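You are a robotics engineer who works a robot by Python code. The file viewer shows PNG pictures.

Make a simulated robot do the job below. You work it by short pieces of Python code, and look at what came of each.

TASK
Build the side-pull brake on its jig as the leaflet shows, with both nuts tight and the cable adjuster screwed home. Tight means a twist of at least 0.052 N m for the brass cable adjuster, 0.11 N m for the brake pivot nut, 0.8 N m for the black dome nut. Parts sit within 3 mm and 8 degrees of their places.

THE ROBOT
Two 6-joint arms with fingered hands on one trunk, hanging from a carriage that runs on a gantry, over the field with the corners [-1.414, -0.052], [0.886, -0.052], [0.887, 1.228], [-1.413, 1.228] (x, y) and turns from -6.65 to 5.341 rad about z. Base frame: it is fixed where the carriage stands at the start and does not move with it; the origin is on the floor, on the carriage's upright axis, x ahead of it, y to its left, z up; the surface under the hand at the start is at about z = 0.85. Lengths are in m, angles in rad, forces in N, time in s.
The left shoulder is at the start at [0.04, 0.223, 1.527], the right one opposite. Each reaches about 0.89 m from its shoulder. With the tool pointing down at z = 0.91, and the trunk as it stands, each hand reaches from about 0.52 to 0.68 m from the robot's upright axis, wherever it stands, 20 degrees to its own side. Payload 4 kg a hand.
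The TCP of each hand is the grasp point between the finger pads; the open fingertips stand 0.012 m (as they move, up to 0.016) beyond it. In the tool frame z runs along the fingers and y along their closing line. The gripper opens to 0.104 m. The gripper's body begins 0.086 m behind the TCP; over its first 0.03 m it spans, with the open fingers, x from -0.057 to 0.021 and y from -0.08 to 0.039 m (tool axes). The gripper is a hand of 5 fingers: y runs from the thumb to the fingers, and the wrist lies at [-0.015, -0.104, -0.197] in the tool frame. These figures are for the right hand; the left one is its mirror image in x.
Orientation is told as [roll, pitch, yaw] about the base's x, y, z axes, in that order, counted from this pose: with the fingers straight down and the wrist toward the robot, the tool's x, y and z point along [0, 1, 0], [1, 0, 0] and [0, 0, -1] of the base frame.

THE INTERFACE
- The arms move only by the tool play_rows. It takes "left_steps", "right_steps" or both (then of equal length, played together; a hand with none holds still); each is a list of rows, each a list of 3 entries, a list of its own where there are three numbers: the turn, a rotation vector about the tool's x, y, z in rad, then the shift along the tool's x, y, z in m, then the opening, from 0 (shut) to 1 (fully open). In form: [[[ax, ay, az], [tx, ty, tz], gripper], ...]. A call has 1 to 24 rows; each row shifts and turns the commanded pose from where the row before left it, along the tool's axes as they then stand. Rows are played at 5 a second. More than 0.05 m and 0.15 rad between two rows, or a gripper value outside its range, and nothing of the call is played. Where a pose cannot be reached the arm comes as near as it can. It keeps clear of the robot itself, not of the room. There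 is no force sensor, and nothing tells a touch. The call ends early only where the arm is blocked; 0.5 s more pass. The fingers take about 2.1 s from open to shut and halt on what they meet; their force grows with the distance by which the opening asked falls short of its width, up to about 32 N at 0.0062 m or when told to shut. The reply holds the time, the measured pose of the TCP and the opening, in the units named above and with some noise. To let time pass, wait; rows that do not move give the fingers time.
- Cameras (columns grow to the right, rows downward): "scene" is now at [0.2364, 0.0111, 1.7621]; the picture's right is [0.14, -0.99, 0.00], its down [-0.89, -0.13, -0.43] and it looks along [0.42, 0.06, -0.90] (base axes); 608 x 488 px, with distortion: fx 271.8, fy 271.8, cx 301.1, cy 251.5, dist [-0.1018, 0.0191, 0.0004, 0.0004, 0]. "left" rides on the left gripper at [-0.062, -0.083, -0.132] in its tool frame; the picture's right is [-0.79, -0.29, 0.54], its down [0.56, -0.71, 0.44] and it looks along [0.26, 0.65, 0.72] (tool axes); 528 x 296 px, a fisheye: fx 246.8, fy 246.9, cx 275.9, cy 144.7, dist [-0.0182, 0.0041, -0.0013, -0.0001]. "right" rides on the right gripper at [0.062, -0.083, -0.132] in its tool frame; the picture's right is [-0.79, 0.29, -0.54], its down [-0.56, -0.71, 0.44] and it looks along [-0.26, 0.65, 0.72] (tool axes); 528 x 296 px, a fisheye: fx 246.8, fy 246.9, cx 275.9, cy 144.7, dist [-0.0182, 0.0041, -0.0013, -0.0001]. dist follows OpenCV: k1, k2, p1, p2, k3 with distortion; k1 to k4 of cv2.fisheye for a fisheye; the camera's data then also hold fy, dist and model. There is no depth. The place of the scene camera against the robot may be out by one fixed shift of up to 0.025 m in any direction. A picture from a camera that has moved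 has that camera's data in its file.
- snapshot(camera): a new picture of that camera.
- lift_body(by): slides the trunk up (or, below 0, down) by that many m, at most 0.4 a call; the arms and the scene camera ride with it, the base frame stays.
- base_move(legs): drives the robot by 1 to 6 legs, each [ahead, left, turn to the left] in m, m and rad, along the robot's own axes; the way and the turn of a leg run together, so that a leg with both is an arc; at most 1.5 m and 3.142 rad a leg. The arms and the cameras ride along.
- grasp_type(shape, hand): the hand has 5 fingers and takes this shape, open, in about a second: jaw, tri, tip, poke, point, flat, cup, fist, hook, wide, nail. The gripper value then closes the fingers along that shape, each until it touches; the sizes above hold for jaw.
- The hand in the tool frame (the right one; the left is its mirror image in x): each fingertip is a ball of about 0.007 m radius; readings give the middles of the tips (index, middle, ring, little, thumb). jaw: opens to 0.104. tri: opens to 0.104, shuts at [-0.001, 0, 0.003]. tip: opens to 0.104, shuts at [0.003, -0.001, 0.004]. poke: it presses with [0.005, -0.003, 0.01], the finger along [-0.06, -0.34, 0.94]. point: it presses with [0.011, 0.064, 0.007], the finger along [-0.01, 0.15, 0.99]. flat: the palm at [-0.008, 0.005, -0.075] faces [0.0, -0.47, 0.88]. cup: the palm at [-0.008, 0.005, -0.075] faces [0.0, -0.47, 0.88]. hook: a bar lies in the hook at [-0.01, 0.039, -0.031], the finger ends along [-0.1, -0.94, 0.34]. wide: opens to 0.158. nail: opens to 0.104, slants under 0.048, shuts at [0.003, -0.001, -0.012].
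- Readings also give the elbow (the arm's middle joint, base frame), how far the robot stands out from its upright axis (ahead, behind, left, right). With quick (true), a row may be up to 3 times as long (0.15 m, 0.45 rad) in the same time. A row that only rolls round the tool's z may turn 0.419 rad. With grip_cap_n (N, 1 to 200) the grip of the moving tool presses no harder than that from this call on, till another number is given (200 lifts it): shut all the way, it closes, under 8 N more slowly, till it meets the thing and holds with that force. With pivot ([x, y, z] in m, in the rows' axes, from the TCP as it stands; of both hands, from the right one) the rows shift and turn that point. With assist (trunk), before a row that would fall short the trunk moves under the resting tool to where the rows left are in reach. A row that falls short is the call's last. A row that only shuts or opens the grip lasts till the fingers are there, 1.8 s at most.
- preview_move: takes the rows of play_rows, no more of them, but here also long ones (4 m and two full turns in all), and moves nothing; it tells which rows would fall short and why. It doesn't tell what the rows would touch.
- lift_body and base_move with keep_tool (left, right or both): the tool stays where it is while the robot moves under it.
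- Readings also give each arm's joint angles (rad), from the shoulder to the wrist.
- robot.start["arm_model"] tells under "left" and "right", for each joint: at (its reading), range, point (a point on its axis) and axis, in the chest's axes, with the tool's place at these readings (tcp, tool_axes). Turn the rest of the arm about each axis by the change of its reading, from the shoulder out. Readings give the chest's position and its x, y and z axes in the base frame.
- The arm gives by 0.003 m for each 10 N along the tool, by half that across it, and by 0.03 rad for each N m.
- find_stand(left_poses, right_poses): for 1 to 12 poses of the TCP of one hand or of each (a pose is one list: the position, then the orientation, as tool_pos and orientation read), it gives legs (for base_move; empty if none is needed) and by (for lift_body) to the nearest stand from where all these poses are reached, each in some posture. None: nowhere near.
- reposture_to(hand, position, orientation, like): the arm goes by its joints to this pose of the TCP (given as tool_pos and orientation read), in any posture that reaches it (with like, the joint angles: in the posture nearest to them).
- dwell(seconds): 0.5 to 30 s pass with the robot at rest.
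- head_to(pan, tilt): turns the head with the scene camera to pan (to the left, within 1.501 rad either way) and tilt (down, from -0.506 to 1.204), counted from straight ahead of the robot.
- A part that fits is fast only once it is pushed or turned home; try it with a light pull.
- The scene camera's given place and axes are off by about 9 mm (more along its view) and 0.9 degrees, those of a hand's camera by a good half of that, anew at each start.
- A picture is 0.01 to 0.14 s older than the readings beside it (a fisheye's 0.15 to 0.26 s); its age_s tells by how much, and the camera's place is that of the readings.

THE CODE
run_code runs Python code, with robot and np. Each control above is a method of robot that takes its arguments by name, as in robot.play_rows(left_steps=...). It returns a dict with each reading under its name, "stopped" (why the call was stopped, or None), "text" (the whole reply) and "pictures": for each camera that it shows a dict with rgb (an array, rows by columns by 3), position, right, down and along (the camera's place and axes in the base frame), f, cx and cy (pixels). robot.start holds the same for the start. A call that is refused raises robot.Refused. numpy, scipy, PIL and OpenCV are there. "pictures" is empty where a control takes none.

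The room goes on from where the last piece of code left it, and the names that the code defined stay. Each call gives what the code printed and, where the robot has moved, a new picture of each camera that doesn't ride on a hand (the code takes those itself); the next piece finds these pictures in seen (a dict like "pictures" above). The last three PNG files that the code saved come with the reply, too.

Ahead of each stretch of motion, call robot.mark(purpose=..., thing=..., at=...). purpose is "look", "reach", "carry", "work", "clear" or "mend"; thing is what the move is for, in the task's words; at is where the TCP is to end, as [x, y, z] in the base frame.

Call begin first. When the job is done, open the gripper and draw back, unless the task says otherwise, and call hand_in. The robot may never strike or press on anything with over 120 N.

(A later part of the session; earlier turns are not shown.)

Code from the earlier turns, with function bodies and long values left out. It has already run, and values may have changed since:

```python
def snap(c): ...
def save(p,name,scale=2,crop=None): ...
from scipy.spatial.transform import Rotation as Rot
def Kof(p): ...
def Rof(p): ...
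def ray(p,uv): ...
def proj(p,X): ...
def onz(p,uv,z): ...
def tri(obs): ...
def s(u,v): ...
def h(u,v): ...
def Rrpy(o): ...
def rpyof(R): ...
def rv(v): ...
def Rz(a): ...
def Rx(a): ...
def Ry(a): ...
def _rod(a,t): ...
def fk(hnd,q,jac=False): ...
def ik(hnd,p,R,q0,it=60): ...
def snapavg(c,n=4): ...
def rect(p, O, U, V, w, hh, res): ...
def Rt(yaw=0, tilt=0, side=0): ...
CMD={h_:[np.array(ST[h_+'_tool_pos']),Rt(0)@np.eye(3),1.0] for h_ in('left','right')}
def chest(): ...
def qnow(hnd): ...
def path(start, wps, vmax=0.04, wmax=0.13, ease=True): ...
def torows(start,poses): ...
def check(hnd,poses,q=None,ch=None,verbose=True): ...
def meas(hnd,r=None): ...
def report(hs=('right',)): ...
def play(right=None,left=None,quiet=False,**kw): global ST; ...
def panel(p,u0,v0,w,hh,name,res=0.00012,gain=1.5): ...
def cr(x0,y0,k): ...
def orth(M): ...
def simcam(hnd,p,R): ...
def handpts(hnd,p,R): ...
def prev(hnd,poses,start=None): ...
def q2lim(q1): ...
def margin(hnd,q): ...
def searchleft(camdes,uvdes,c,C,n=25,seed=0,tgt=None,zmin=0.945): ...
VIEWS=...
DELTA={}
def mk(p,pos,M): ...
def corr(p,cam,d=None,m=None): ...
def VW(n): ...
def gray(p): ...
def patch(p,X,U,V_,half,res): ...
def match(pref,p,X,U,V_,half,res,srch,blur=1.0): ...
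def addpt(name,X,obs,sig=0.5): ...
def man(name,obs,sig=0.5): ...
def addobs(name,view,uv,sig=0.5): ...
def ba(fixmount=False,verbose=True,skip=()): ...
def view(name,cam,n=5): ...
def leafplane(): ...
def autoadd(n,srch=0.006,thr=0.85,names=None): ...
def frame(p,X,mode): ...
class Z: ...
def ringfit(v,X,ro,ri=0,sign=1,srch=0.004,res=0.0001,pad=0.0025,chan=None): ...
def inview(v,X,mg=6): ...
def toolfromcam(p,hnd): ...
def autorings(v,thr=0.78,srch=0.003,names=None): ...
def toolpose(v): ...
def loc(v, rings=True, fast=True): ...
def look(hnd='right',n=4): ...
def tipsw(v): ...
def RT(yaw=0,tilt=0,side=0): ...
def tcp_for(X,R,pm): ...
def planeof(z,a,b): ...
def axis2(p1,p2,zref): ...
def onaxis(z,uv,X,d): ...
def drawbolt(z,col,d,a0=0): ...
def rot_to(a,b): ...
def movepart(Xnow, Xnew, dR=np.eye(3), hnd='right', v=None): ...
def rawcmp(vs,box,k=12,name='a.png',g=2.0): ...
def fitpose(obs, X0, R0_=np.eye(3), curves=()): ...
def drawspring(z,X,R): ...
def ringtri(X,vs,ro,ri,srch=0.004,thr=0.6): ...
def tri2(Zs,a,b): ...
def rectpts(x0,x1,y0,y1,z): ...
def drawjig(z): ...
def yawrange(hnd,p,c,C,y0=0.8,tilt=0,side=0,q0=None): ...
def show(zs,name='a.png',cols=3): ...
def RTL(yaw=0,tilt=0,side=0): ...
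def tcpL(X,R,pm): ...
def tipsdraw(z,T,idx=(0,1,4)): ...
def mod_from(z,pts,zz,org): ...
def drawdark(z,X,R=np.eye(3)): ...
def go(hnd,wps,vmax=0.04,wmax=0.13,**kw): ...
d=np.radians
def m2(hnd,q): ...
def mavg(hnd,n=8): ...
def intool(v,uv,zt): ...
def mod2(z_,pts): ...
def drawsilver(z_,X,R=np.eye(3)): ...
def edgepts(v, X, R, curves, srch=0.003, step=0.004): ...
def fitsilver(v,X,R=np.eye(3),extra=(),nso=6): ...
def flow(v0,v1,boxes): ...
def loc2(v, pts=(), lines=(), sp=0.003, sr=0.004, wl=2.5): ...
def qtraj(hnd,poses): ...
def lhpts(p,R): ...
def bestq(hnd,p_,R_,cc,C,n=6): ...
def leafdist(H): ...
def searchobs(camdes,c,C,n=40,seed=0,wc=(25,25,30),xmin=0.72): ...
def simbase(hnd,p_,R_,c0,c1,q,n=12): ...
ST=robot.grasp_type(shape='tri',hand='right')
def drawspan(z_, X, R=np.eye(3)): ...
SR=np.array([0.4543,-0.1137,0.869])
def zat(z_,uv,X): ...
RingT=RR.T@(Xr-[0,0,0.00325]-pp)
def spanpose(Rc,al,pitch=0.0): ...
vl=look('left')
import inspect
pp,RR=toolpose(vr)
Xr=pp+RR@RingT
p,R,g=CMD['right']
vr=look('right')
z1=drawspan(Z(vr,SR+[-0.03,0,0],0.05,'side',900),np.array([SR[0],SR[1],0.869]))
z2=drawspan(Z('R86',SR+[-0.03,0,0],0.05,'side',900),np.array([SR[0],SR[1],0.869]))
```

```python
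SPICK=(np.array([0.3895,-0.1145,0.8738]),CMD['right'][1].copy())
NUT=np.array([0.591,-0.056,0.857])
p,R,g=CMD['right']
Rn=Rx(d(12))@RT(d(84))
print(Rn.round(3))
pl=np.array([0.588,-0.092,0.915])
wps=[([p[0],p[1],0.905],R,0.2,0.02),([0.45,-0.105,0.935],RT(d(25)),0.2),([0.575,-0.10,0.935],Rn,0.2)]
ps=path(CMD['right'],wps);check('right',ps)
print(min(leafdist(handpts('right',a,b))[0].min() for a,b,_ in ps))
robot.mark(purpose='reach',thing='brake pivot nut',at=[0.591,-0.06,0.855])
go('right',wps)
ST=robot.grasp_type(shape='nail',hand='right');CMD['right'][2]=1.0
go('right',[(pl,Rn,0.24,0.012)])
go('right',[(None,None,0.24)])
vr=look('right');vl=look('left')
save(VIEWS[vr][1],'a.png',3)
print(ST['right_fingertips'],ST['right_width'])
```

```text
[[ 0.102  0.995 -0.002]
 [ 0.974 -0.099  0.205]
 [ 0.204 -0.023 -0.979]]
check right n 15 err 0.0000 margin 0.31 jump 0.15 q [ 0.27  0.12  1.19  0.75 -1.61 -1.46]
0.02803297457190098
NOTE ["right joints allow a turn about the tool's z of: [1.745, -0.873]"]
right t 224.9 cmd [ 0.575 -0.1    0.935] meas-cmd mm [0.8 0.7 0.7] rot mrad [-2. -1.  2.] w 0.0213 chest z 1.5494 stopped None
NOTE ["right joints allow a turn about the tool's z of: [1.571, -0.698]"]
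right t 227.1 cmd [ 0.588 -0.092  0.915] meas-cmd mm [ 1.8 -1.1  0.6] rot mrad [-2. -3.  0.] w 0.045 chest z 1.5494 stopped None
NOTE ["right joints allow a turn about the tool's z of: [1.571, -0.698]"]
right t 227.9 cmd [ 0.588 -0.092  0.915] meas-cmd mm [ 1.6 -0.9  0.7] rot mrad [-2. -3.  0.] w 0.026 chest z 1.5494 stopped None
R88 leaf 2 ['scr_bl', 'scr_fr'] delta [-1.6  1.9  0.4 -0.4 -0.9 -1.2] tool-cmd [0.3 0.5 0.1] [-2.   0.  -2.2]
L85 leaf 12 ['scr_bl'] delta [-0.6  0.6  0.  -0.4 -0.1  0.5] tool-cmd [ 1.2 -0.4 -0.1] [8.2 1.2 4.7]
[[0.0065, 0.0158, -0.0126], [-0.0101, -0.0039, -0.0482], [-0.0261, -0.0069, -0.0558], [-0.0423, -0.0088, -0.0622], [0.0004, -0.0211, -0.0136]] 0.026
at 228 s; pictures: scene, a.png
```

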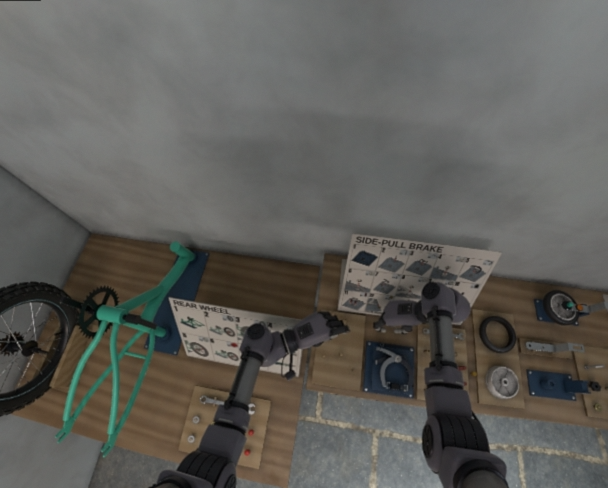

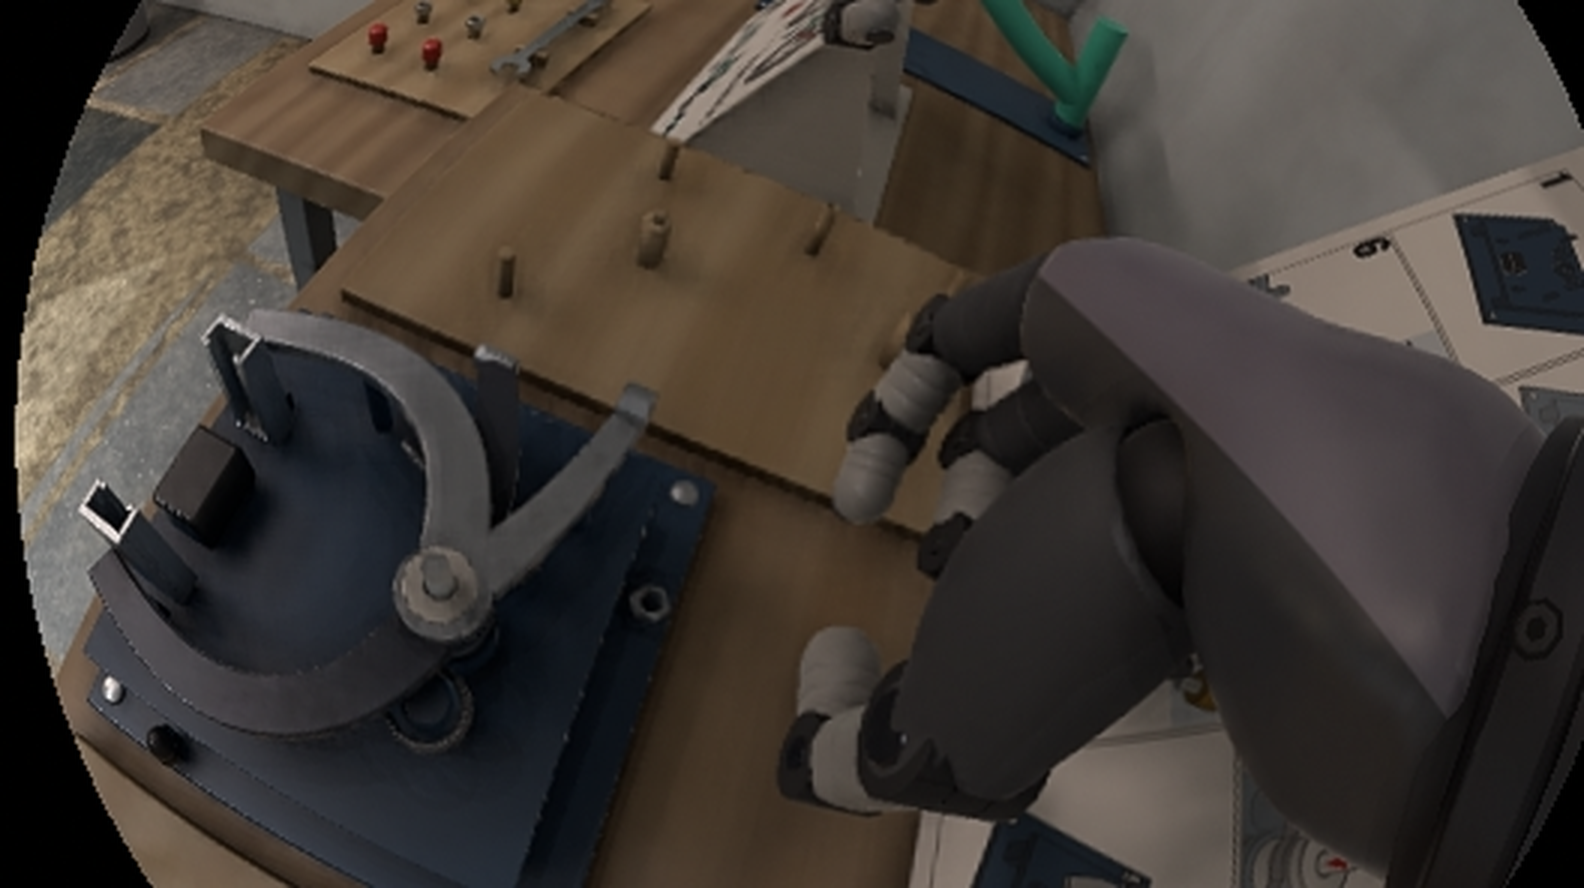

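```python
def hexpts(X,af=0.010,a0=0.0,R=np.eye(3)):
    a=a0+np.arange(7)*np.pi/3+np.pi/6;r=af/np.sqrt(3)
    return np.array(X)+np.c_[r*np.cos(a),r*np.sin(a),0*a]@R.T
z1=Z(vr,NUT,0.016,'top',800);z2=Z(vr,NUT,0.016,'top',800);z2.line(hexpts(NUT)).circ(NUT,0.003)
z3=Z(vr,NUT,0.05,'top',800);drawjig(z3)
z4=Z(vl,NUT,0.03,'side',800);z4.line(hexpts(NUT));drawjig(z4)
show([z1,z2,z3,z4],cols=2)
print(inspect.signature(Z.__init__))
```

```text
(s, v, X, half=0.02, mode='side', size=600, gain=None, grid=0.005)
at 228 s; pictures: a.png
```

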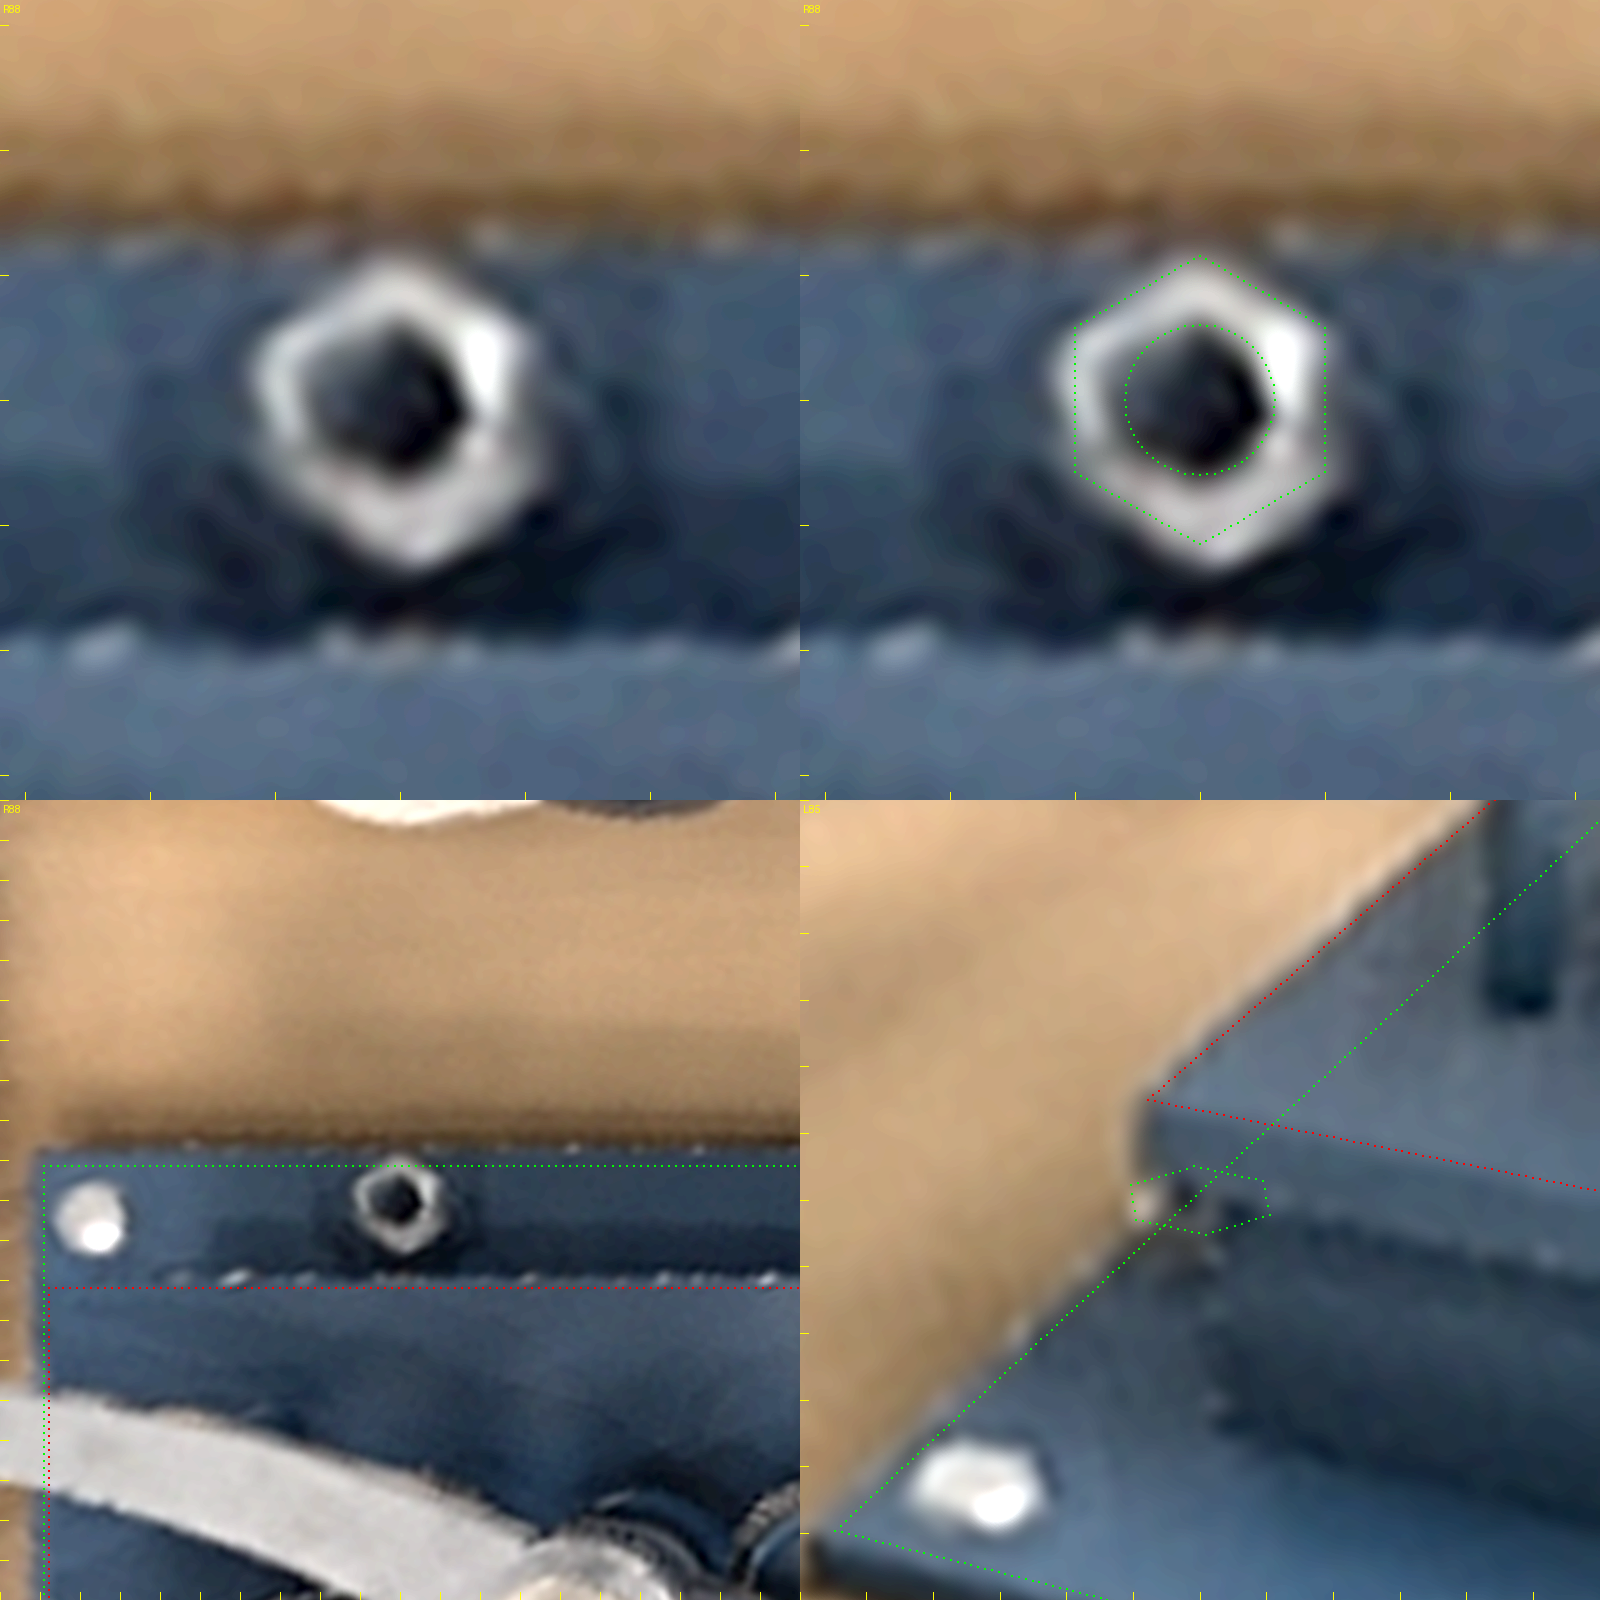

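```python
NUT=np.array([0.5914,-0.0556,0.857])
Rn=Rx(d(13))@RT(d(85))
PMN=np.array([0.004,-0.0018,-0.003])
pg=tcp_for([NUT[0],NUT[1],0.853],Rn,PMN);print(pg)
pre=pg-Rn[:,2]*0.009
go('right',[(pre+[0,-0.008,0.015],Rn,0.24,0.02),(pre,Rn,0.24,0.008)])
vr=look('right');vl=look('left')
pp,RR=toolpose(vr);print('pinch point',pp+RR@PMN)
T=tipsw(vr);print(T[[0,4]])
z1=Z(vr,NUT,0.035,'top',800);z1.line(hexpts(NUT));drawjig(z1)
z2=Z(vl,NUT+[0,0,0.015],0.04,'side',800);z2.line(hexpts(NUT));drawjig(z2);tipsdraw(z2,T,(0,4))
show([z1,z2],cols=2)
save(VIEWS[vr][1],'b.png',3)
```

```text
[ 0.5935 -0.0597  0.8502]
NOTE ["right joints allow a turn about the tool's z of: [1.745, -0.349]"]
right t 229.7 cmd [ 0.5935 -0.0617  0.8589] meas-cmd mm [ 0.4 -1.1  1.1] rot mrad [-2.  3. -2.] w 0.0255 chest z 1.5494 stopped None
R89 leaf 2 [] delta [ 0.8  0.8 -0.2 -0.1  0.  -0.5] tool-cmd [-0.5 -0.2  1.2] [-1.1  3.2 -1.2]
L86 leaf 16 ['scr_bl'] delta [-0.4  0.5 -0.7 -0.4 -0.1  0.4] tool-cmd [ 1.1 -0.4 -0.2] [8.3 1.2 4. ]
pinch point [ 0.5916 -0.0585  0.864 ]
[[ 0.6132 -0.059   0.8726]
 [ 0.5724 -0.0619  0.8728]]
at 230 s; pictures: scene, a.png, b.png
```

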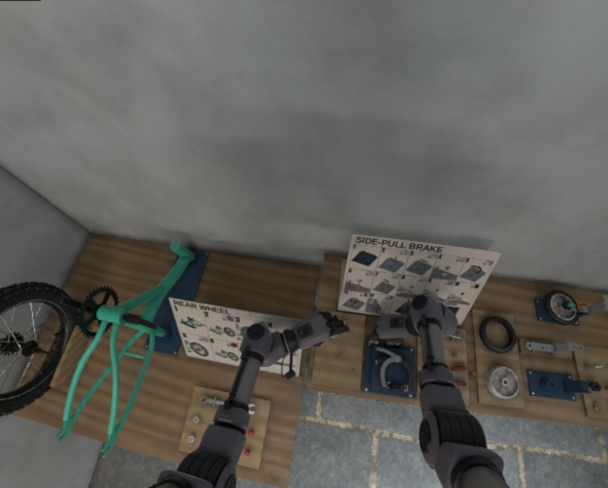

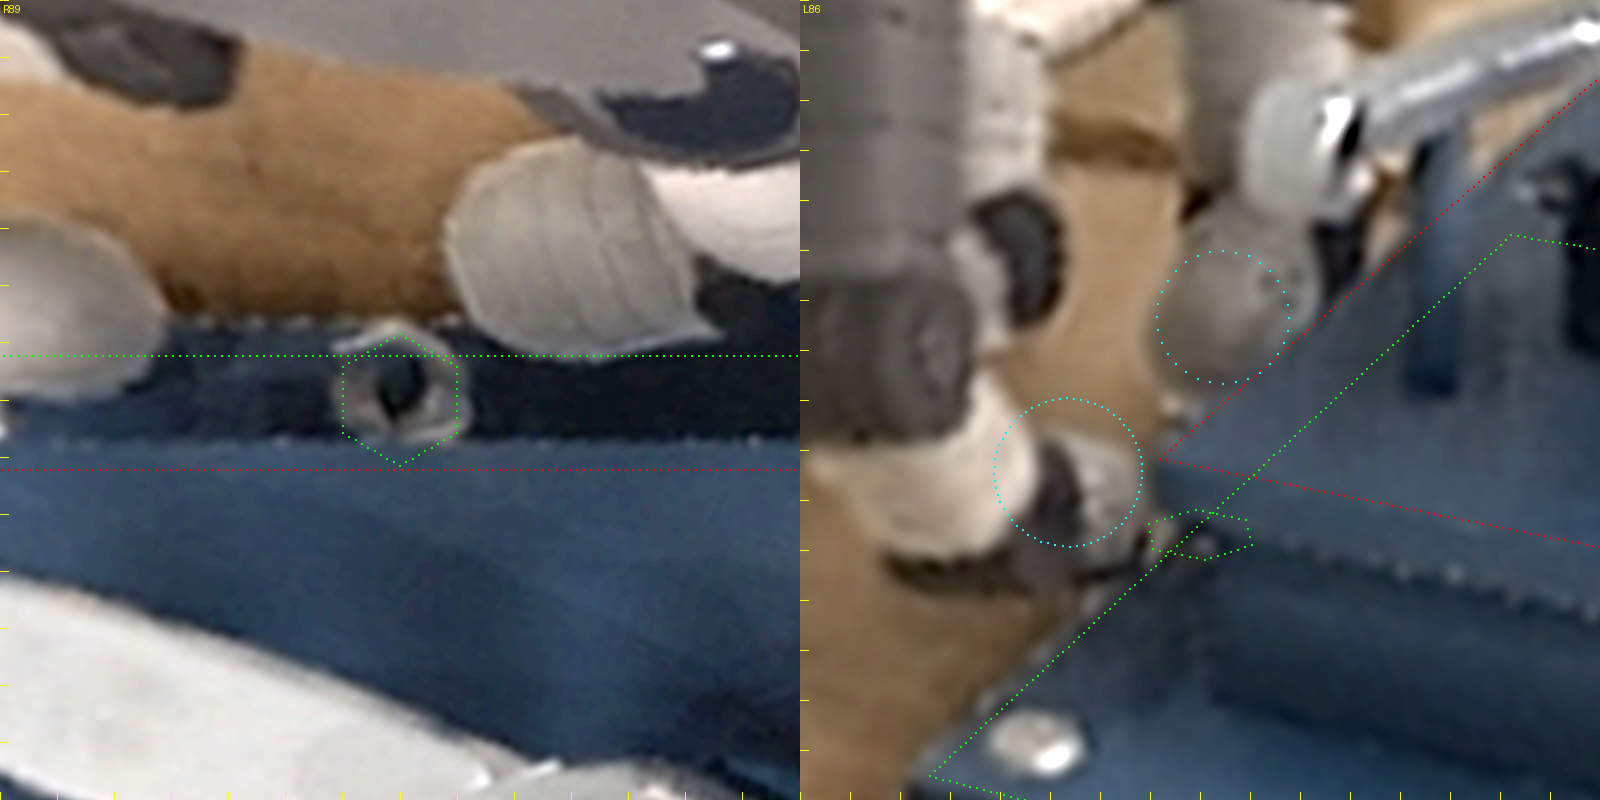

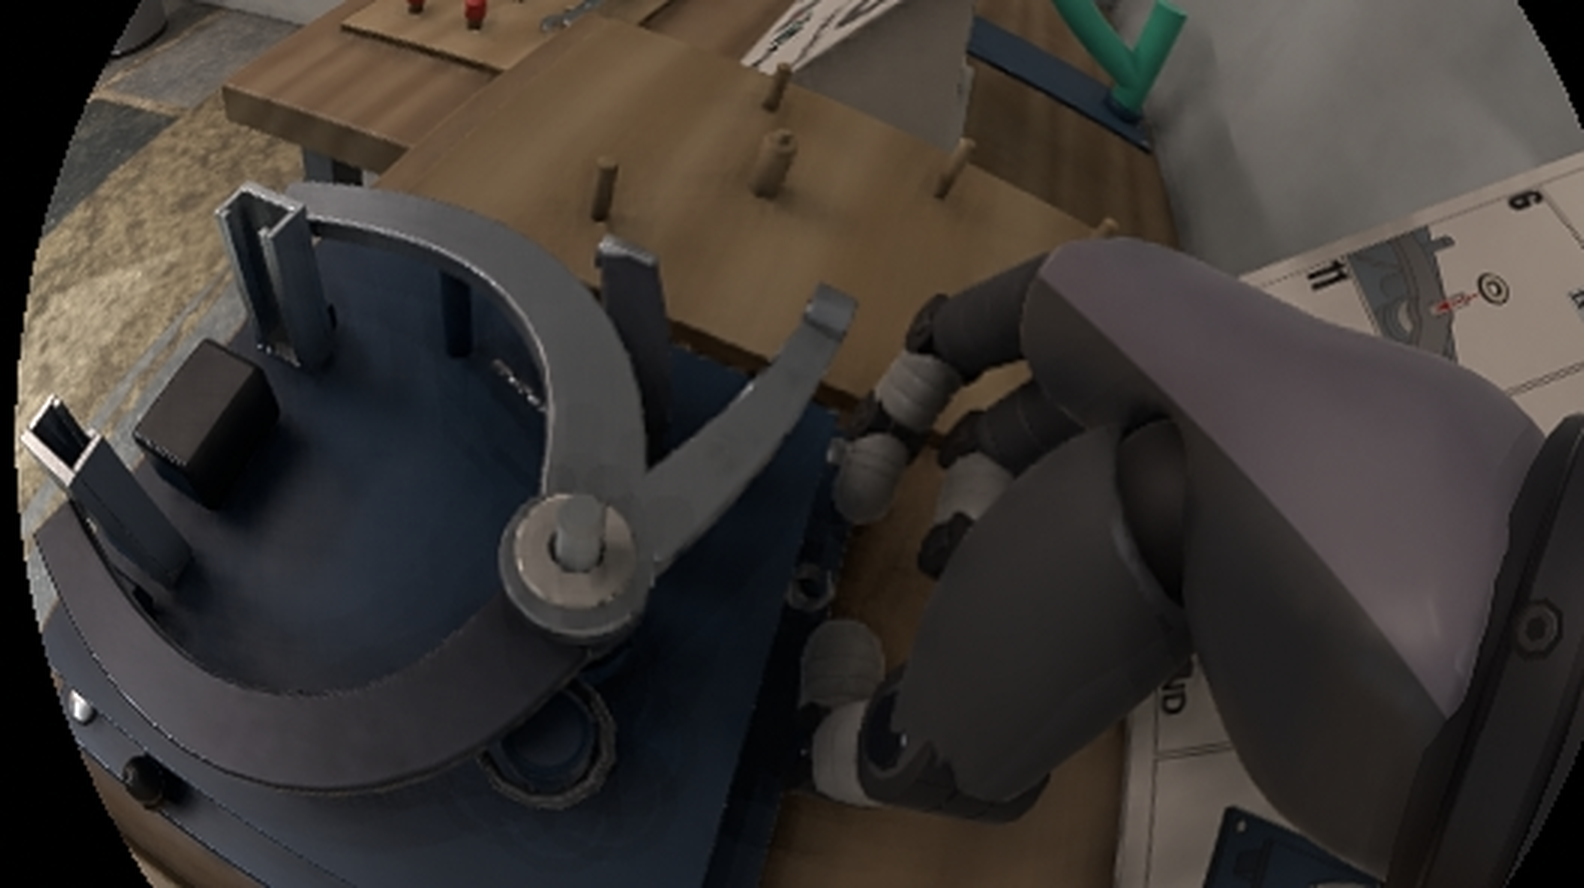

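```python
def mavg(hnd='right',n=6):
    P=[];Q=[]
    for i in range(n):
        s=robot.snapshot(camera=hnd);pc=s['pictures'][hnd]
        a,b=toolfromcam(pc,hnd);P.append(a);Q.append(Rot.from_matrix(b@CMD[hnd][1].T).as_rotvec())
    return (np.mean(P,0)-CMD[hnd][0])*1000,np.mean(Q,0)*1000
print(mavg())
go('right',[(pg+[0,-0.0003,-0.0018],Rn,0.24,0.004)])
print(mavg())
vr=look('right');vl=look('left')
pp,RR=toolpose(vr);print('pinch point',pp+RR@PMN)
T=tipsw(vr);print(T[[0,4]])
z1=Z(vr,NUT,0.035,'top',800);z1.line(hexpts(NUT));drawjig(z1)
z2=Z(vl,NUT+[0,0,0.015],0.04,'side',800);z2.line(hexpts(NUT));drawjig(z2);tipsdraw(z2,T,(0,4))
show([z1,z2],cols=2)
```

```text
(array([-0.2217, -0.3529,  1.8263]), array([-1.8804,  2.3571, -1.0282]))
NOTE ["right joints allow a turn about the tool's z of: [1.745, -0.175]"]
right t 230.6 cmd [ 0.5935 -0.06    0.8484] meas-cmd mm [-0.5 -1.2  2.2] rot mrad [-1.  0. -0.] w 0.0257 chest z 1.5496 stopped None
(array([ 0.7027, -0.2857,  1.6656]), array([ 1.163 ,  1.3777, -1.9979]))
R90 leaf 3 [] delta [-0.4 -0.4  0.   0.1 -0.1  0.3] tool-cmd [ 0.8 -0.4  2. ] [ 0.7  1.  -2. ]
L87 leaf 13 [] delta [-0.7  0.5 -0.4 -0.2 -0.   0.3] tool-cmd [ 1.3 -0.4 -0.2] [7.9 1.2 4.5]
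pinch point [ 0.5928 -0.057   0.8542]
[[ 0.6124 -0.0568  0.8639]
 [ 0.5742 -0.0608  0.8638]]
at 231 s; pictures: scene, a.png
```

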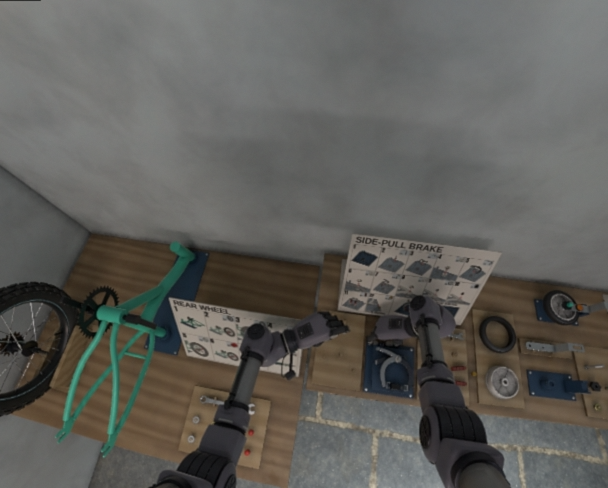

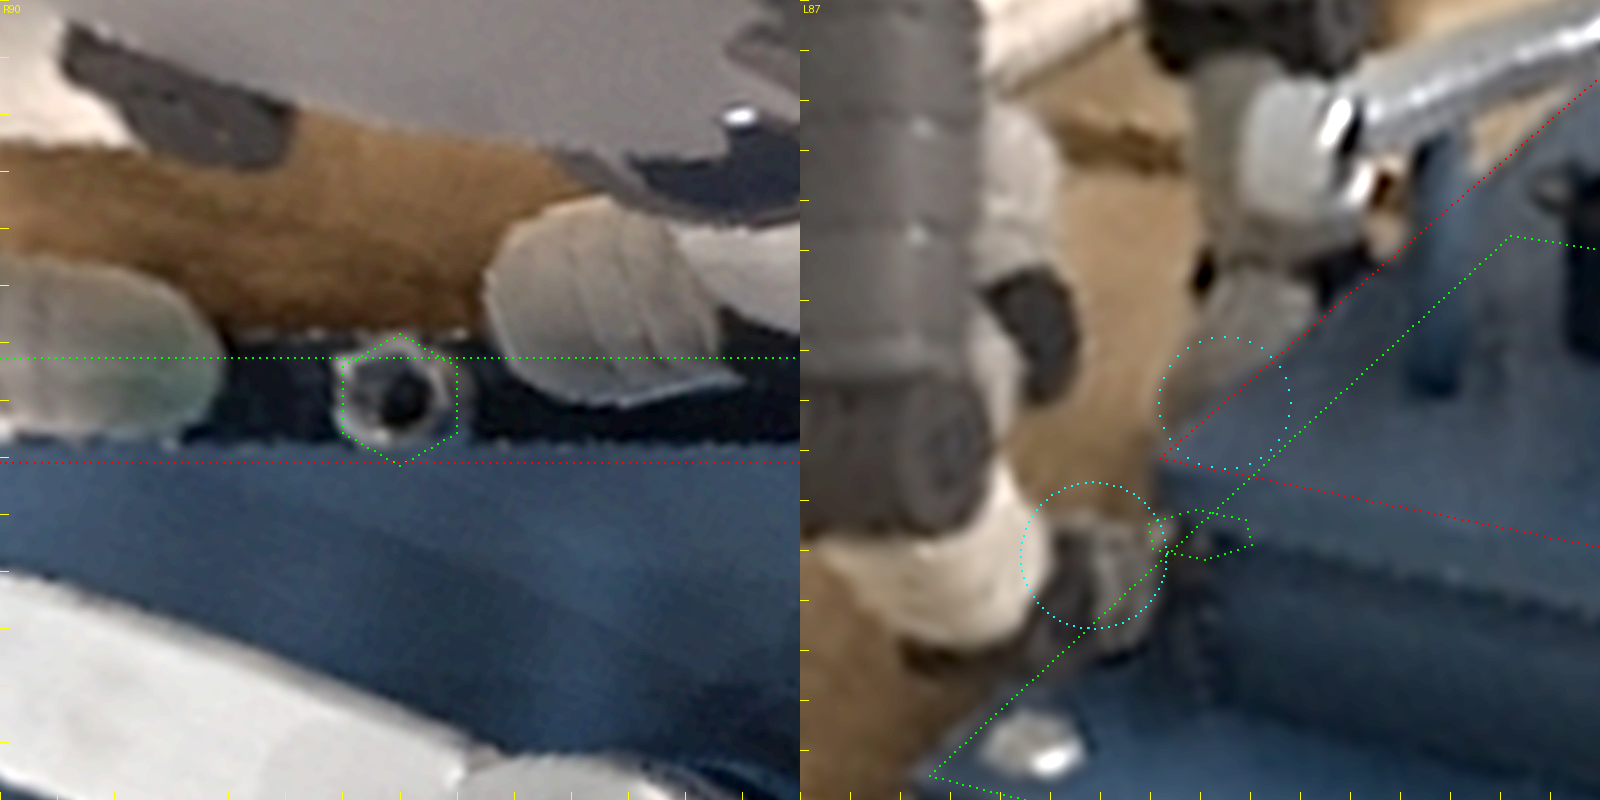

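```python
p,R,g=CMD['right']
go('right',[(p+[-0.0008,0.001,-0.002],R,g,0.004)])
print(mavg())
go('right',[(None,None,0.0)],grip_cap_n=5)
go('right',[(None,None,0.0),(None,None,0.0)])
print(mavg(),ST['right_fingertips'])
vr=look('right');vl=look('left')
pp,RR=toolpose(vr);print('pinch point',pp+RR@PMN)
T=tipsw(vr);print(T[[0,4]])
z1=Z(vr,NUT,0.025,'top',800);z1.line(hexpts(NUT));drawjig(z1)
z2=Z(vl,NUT+[0,0,0.015],0.04,'side',800);z2.line(hexpts(NUT));drawjig(z2);tipsdraw(z2,T,(0,4))
show([z1,z2],cols=2)
```

```text
NOTE ["right joints allow a turn about the tool's z of: [1.745, -0.175]"]
right t 231.1 cmd [ 0.5927 -0.059   0.8464] meas-cmd mm [ 0.1 -2.1  3.9] rot mrad [-4.  4.  1.] w 0.026 chest z 1.5495 stopped None
(array([ 0.6764, -1.7937,  3.9786]), array([-3.8283,  2.2909, -1.8286]))
NOTE ["right joints allow a turn about the tool's z of: [1.745, -0.175]"]
right t 231.8 cmd [ 0.5927 -0.059   0.8464] meas-cmd mm [ 1.8 -1.9  2.9] rot mrad [-5.  6.  1.] w 0.0178 chest z 1.5495 stopped None
NOTE ["right joints allow a turn about the tool's z of: [1.745, -0.175]"]
right t 232.7 cmd [ 0.5927 -0.059   0.8464] meas-cmd mm [ 2.1 -1.6  2.5] rot mrad [-4.  4.  1.] w 0.0066 chest z 1.5494 stopped None
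(array([ 0.236 , -1.6793,  3.6007]), array([-3.6492,  3.2238, -1.9785])) [[0.006, 0.006, -0.0132], [-0.0106, -0.0037, -0.0482], [-0.0259, -0.0069, -0.0569], [-0.0417, -0.01, -0.063], [0.0012, -0.0137, -0.0144]]
R91 leaf 3 [] delta [ 0.8  0.8  0.1 -0.   0.1 -0.5] tool-cmd [ 0.1 -1.5  3. ] [-2.8  4.  -1.9]
L88 leaf 13 [] delta [-0.7  0.7 -0.3 -0.2 -0.   0.4] tool-cmd [ 1.1 -0.7 -0.2] [7.7 1.6 4.3]
pinch point [ 0.5913 -0.0571  0.8532]
[[ 0.5993 -0.058   0.8634]
 [ 0.5793 -0.0613  0.864 ]]
at 233 s; pictures: scene, a.png
```

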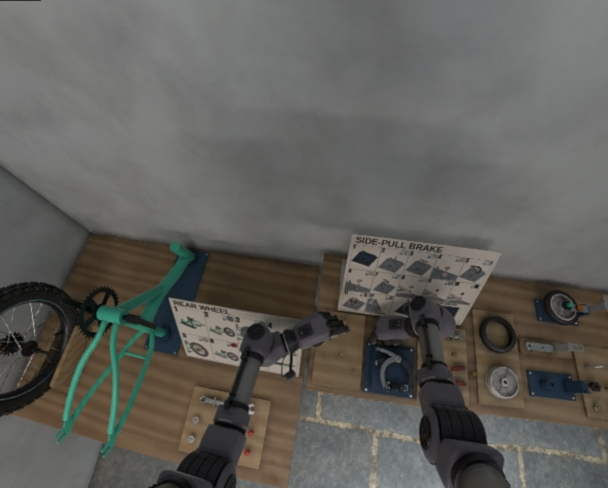

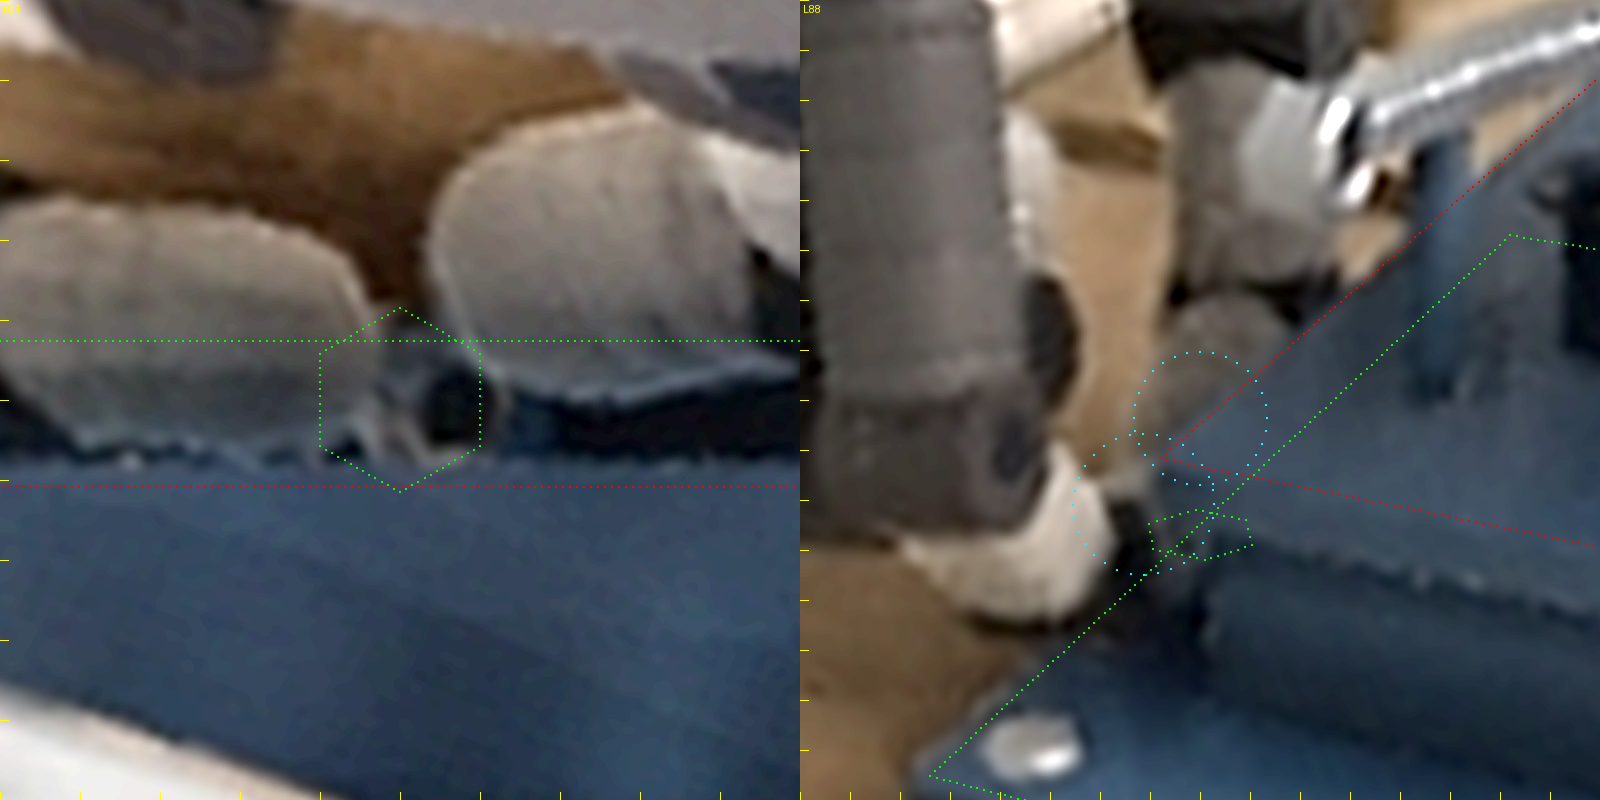

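```python
p,R,g=CMD['right']
robot.mark(purpose='carry',thing='brake pivot nut',at=[0.556,-0.016,0.925])
go('right',[(p+[0,-0.002,0.008],R,0.0,0.005),(p+[0,-0.012,0.05],R,0.0,0.008)])
vr=look('right');vl=look('left')
pp,RR=toolpose(vr);Xn=pp+RR@(PMN+[0,-0.002,-0.0025]);print('nut est',Xn,ST['right_width'])
T=tipsw(vr);print(T[[0,4]])
z1=Z(vr,Xn,0.02,'side',800);z1.line(hexpts(Xn+[0,0,0.0025]))
z2=Z(vl,Xn,0.02,'side',800);tipsdraw(z2,T,(0,4));z2.line(hexpts(Xn+[0,0,0.0025]))
show([z1,z2],cols=2)
save(VIEWS[vr][1],'b.png',3)
```

```text
NOTE ["right joints allow a turn about the tool's z of: [1.571, -0.698]"]
right t 234.8 cmd [ 0.5927 -0.071   0.8964] meas-cmd mm [-0.2 -0.6  1.2] rot mrad [-3. -5. -0.] w 0.0046 chest z 1.5494 stopped None
R92 leaf 0 ['scr_bl'] delta [-0.4  1.2 -0.4 -0.6 -0.3 -0.3] tool-cmd [-0.5  0.5  0.4] [-4.  -2.2 -4.8]
L89 leaf 9 ['scr_bl'] delta [-0.4  1.  -0.1 -0.4 -0.1  0.5] tool-cmd [ 1.2 -0.3  0. ] [8.4 1.7 4.4]
nut est [ 0.5887 -0.0674  0.9031] 0.0046
[[ 0.5977 -0.0674  0.9094]
 [ 0.5785 -0.071   0.9099]]
at 235 s; pictures: scene, a.png, b.png
```

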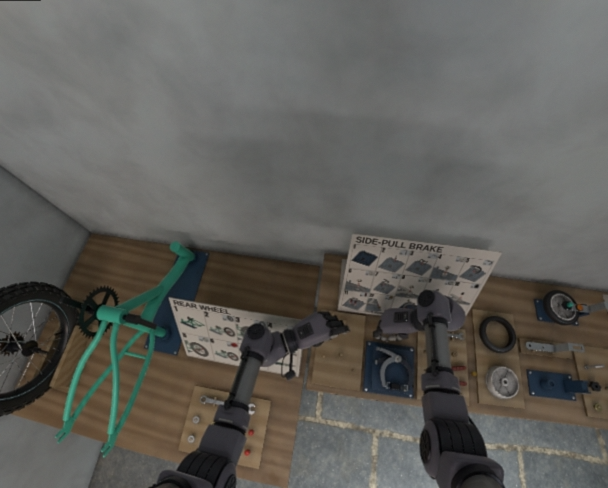

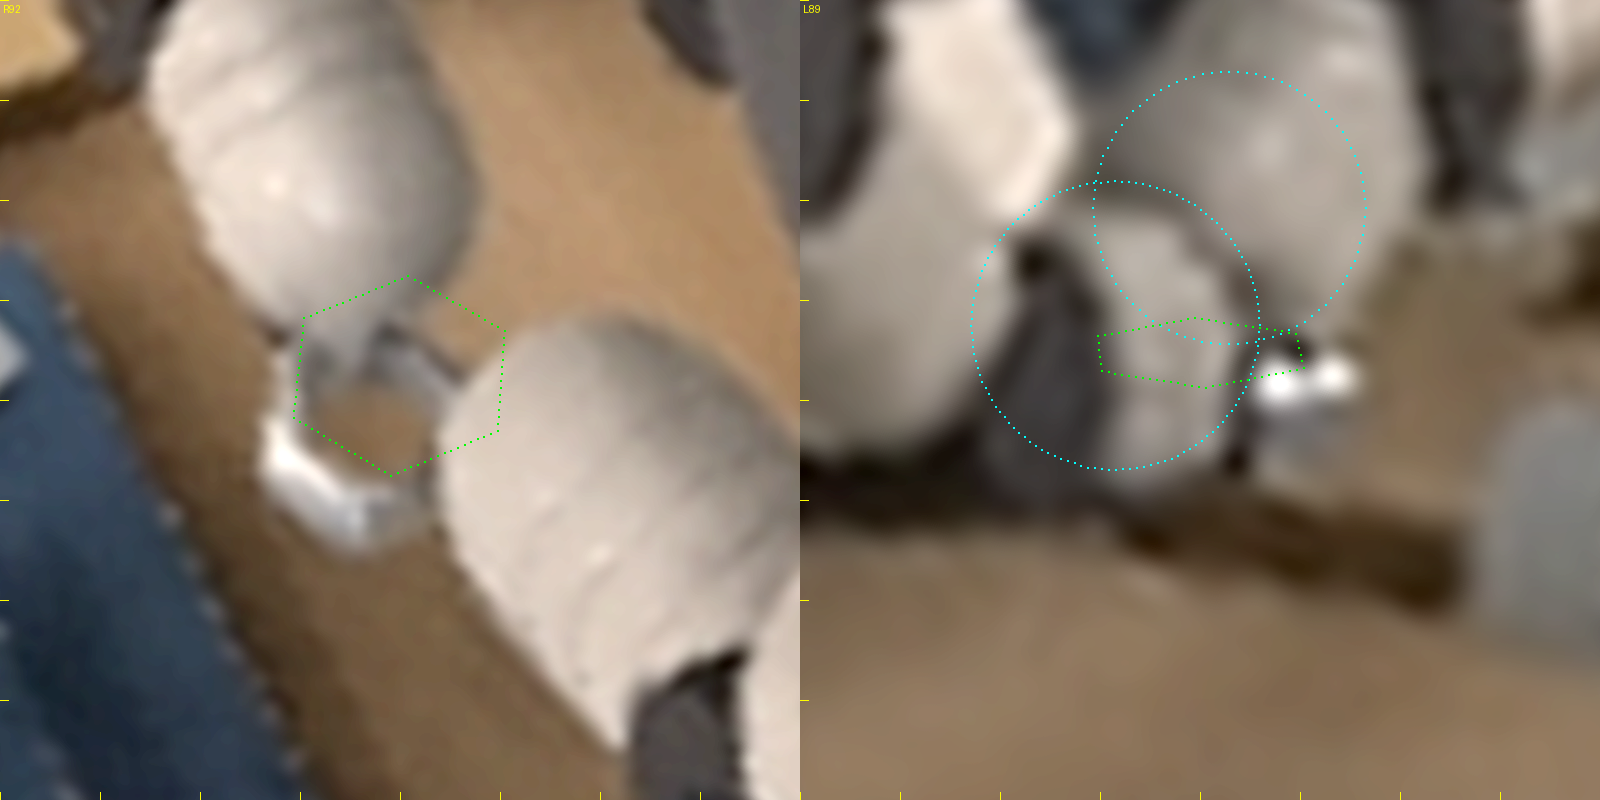

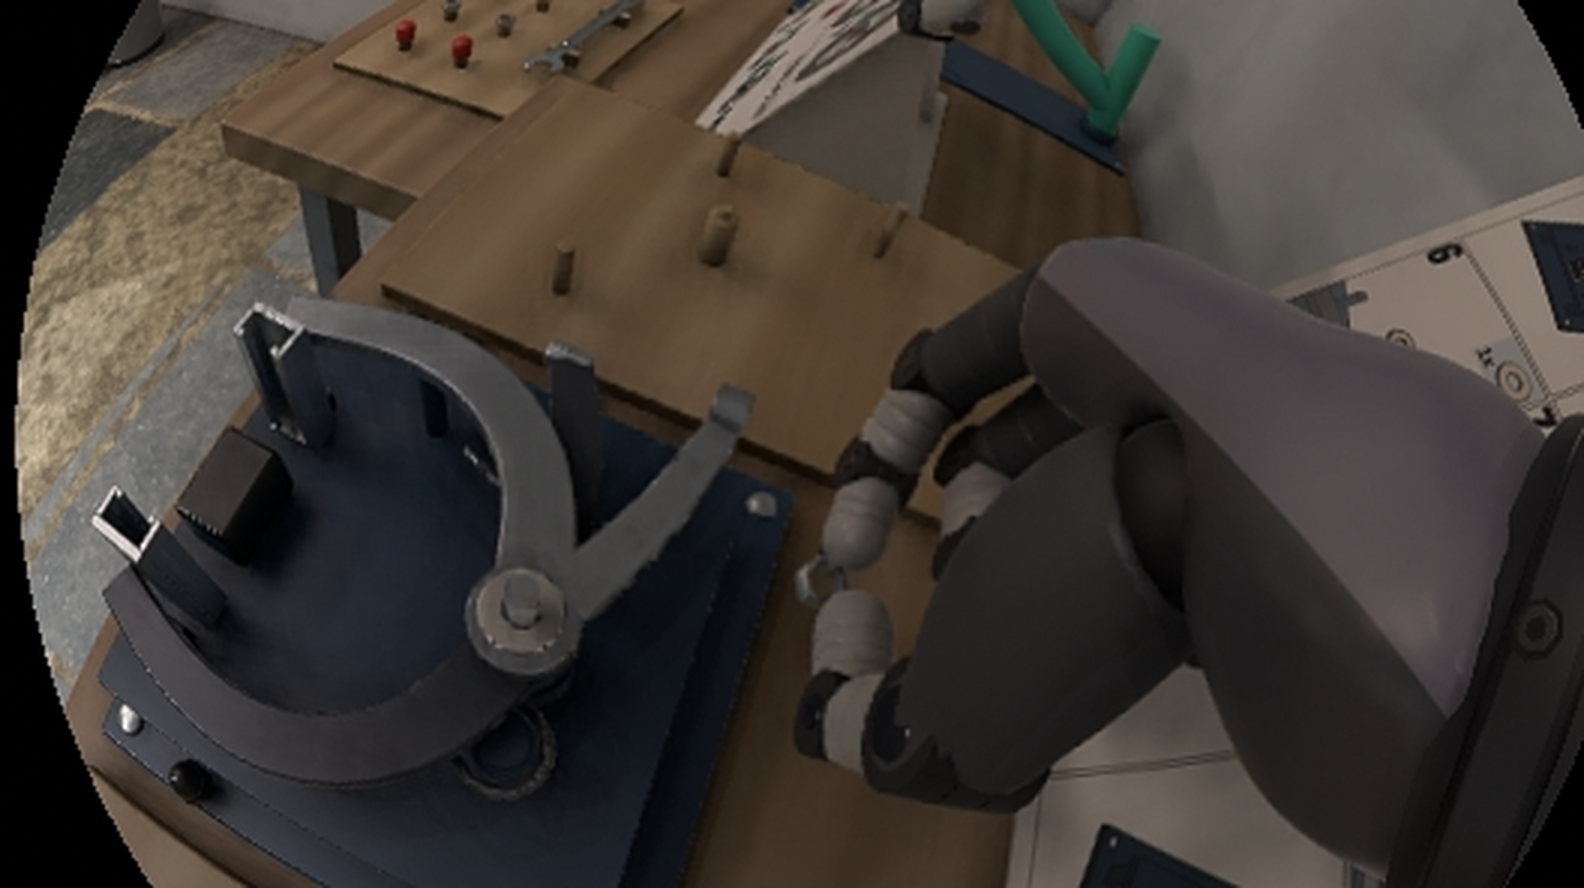

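```python
def drawnut(z_,X,R=np.eye(3),a0=0.0,h=0.005,af=0.010,rh=0.003):
    X=np.array(X)
    z_.line(hexpts(X+R@[0,0,h/2],af,a0,R),(0,255,0));z_.line(hexpts(X-R@[0,0,h/2],af,a0,R),(255,0,255))
    z_.circ(X+R@[0,0,h/2],rh,R=R,col=(0,255,0));z_.circ(X-R@[0,0,h/2],rh,R=R,col=(255,0,255));return z_
view('R92b','right',12);DELTA['R92b']=DELTA['R92'].copy()
view('L89b','left',12);DELTA['L89b']=DELTA['L89'].copy()
Xn2=Xn+[0.0,0.0025,-0.001]
zs=[Z('R92b',Xn2,0.012,'side',650),drawnut(Z('R92b',Xn2,0.012,'side',650),Xn2,a0=d(-5)),drawnut(Z('R92b',Xn2,0.012,'side',650),Xn2,Rx(d(-15)),a0=d(-5)),
    Z('L89b',Xn2,0.012,'side',650),drawnut(Z('L89b',Xn2,0.012,'side',650),Xn2,a0=d(-5)),drawnut(Z('L89b',Xn2,0.012,'side',650),Xn2,Rx(d(-15)),a0=d(-5))]
show(zs)
rawcmp(['R92b'],(255,178,295,210),30,'b.png',2.2)
```

```text
at 235 s; pictures: a.png, b.png
```

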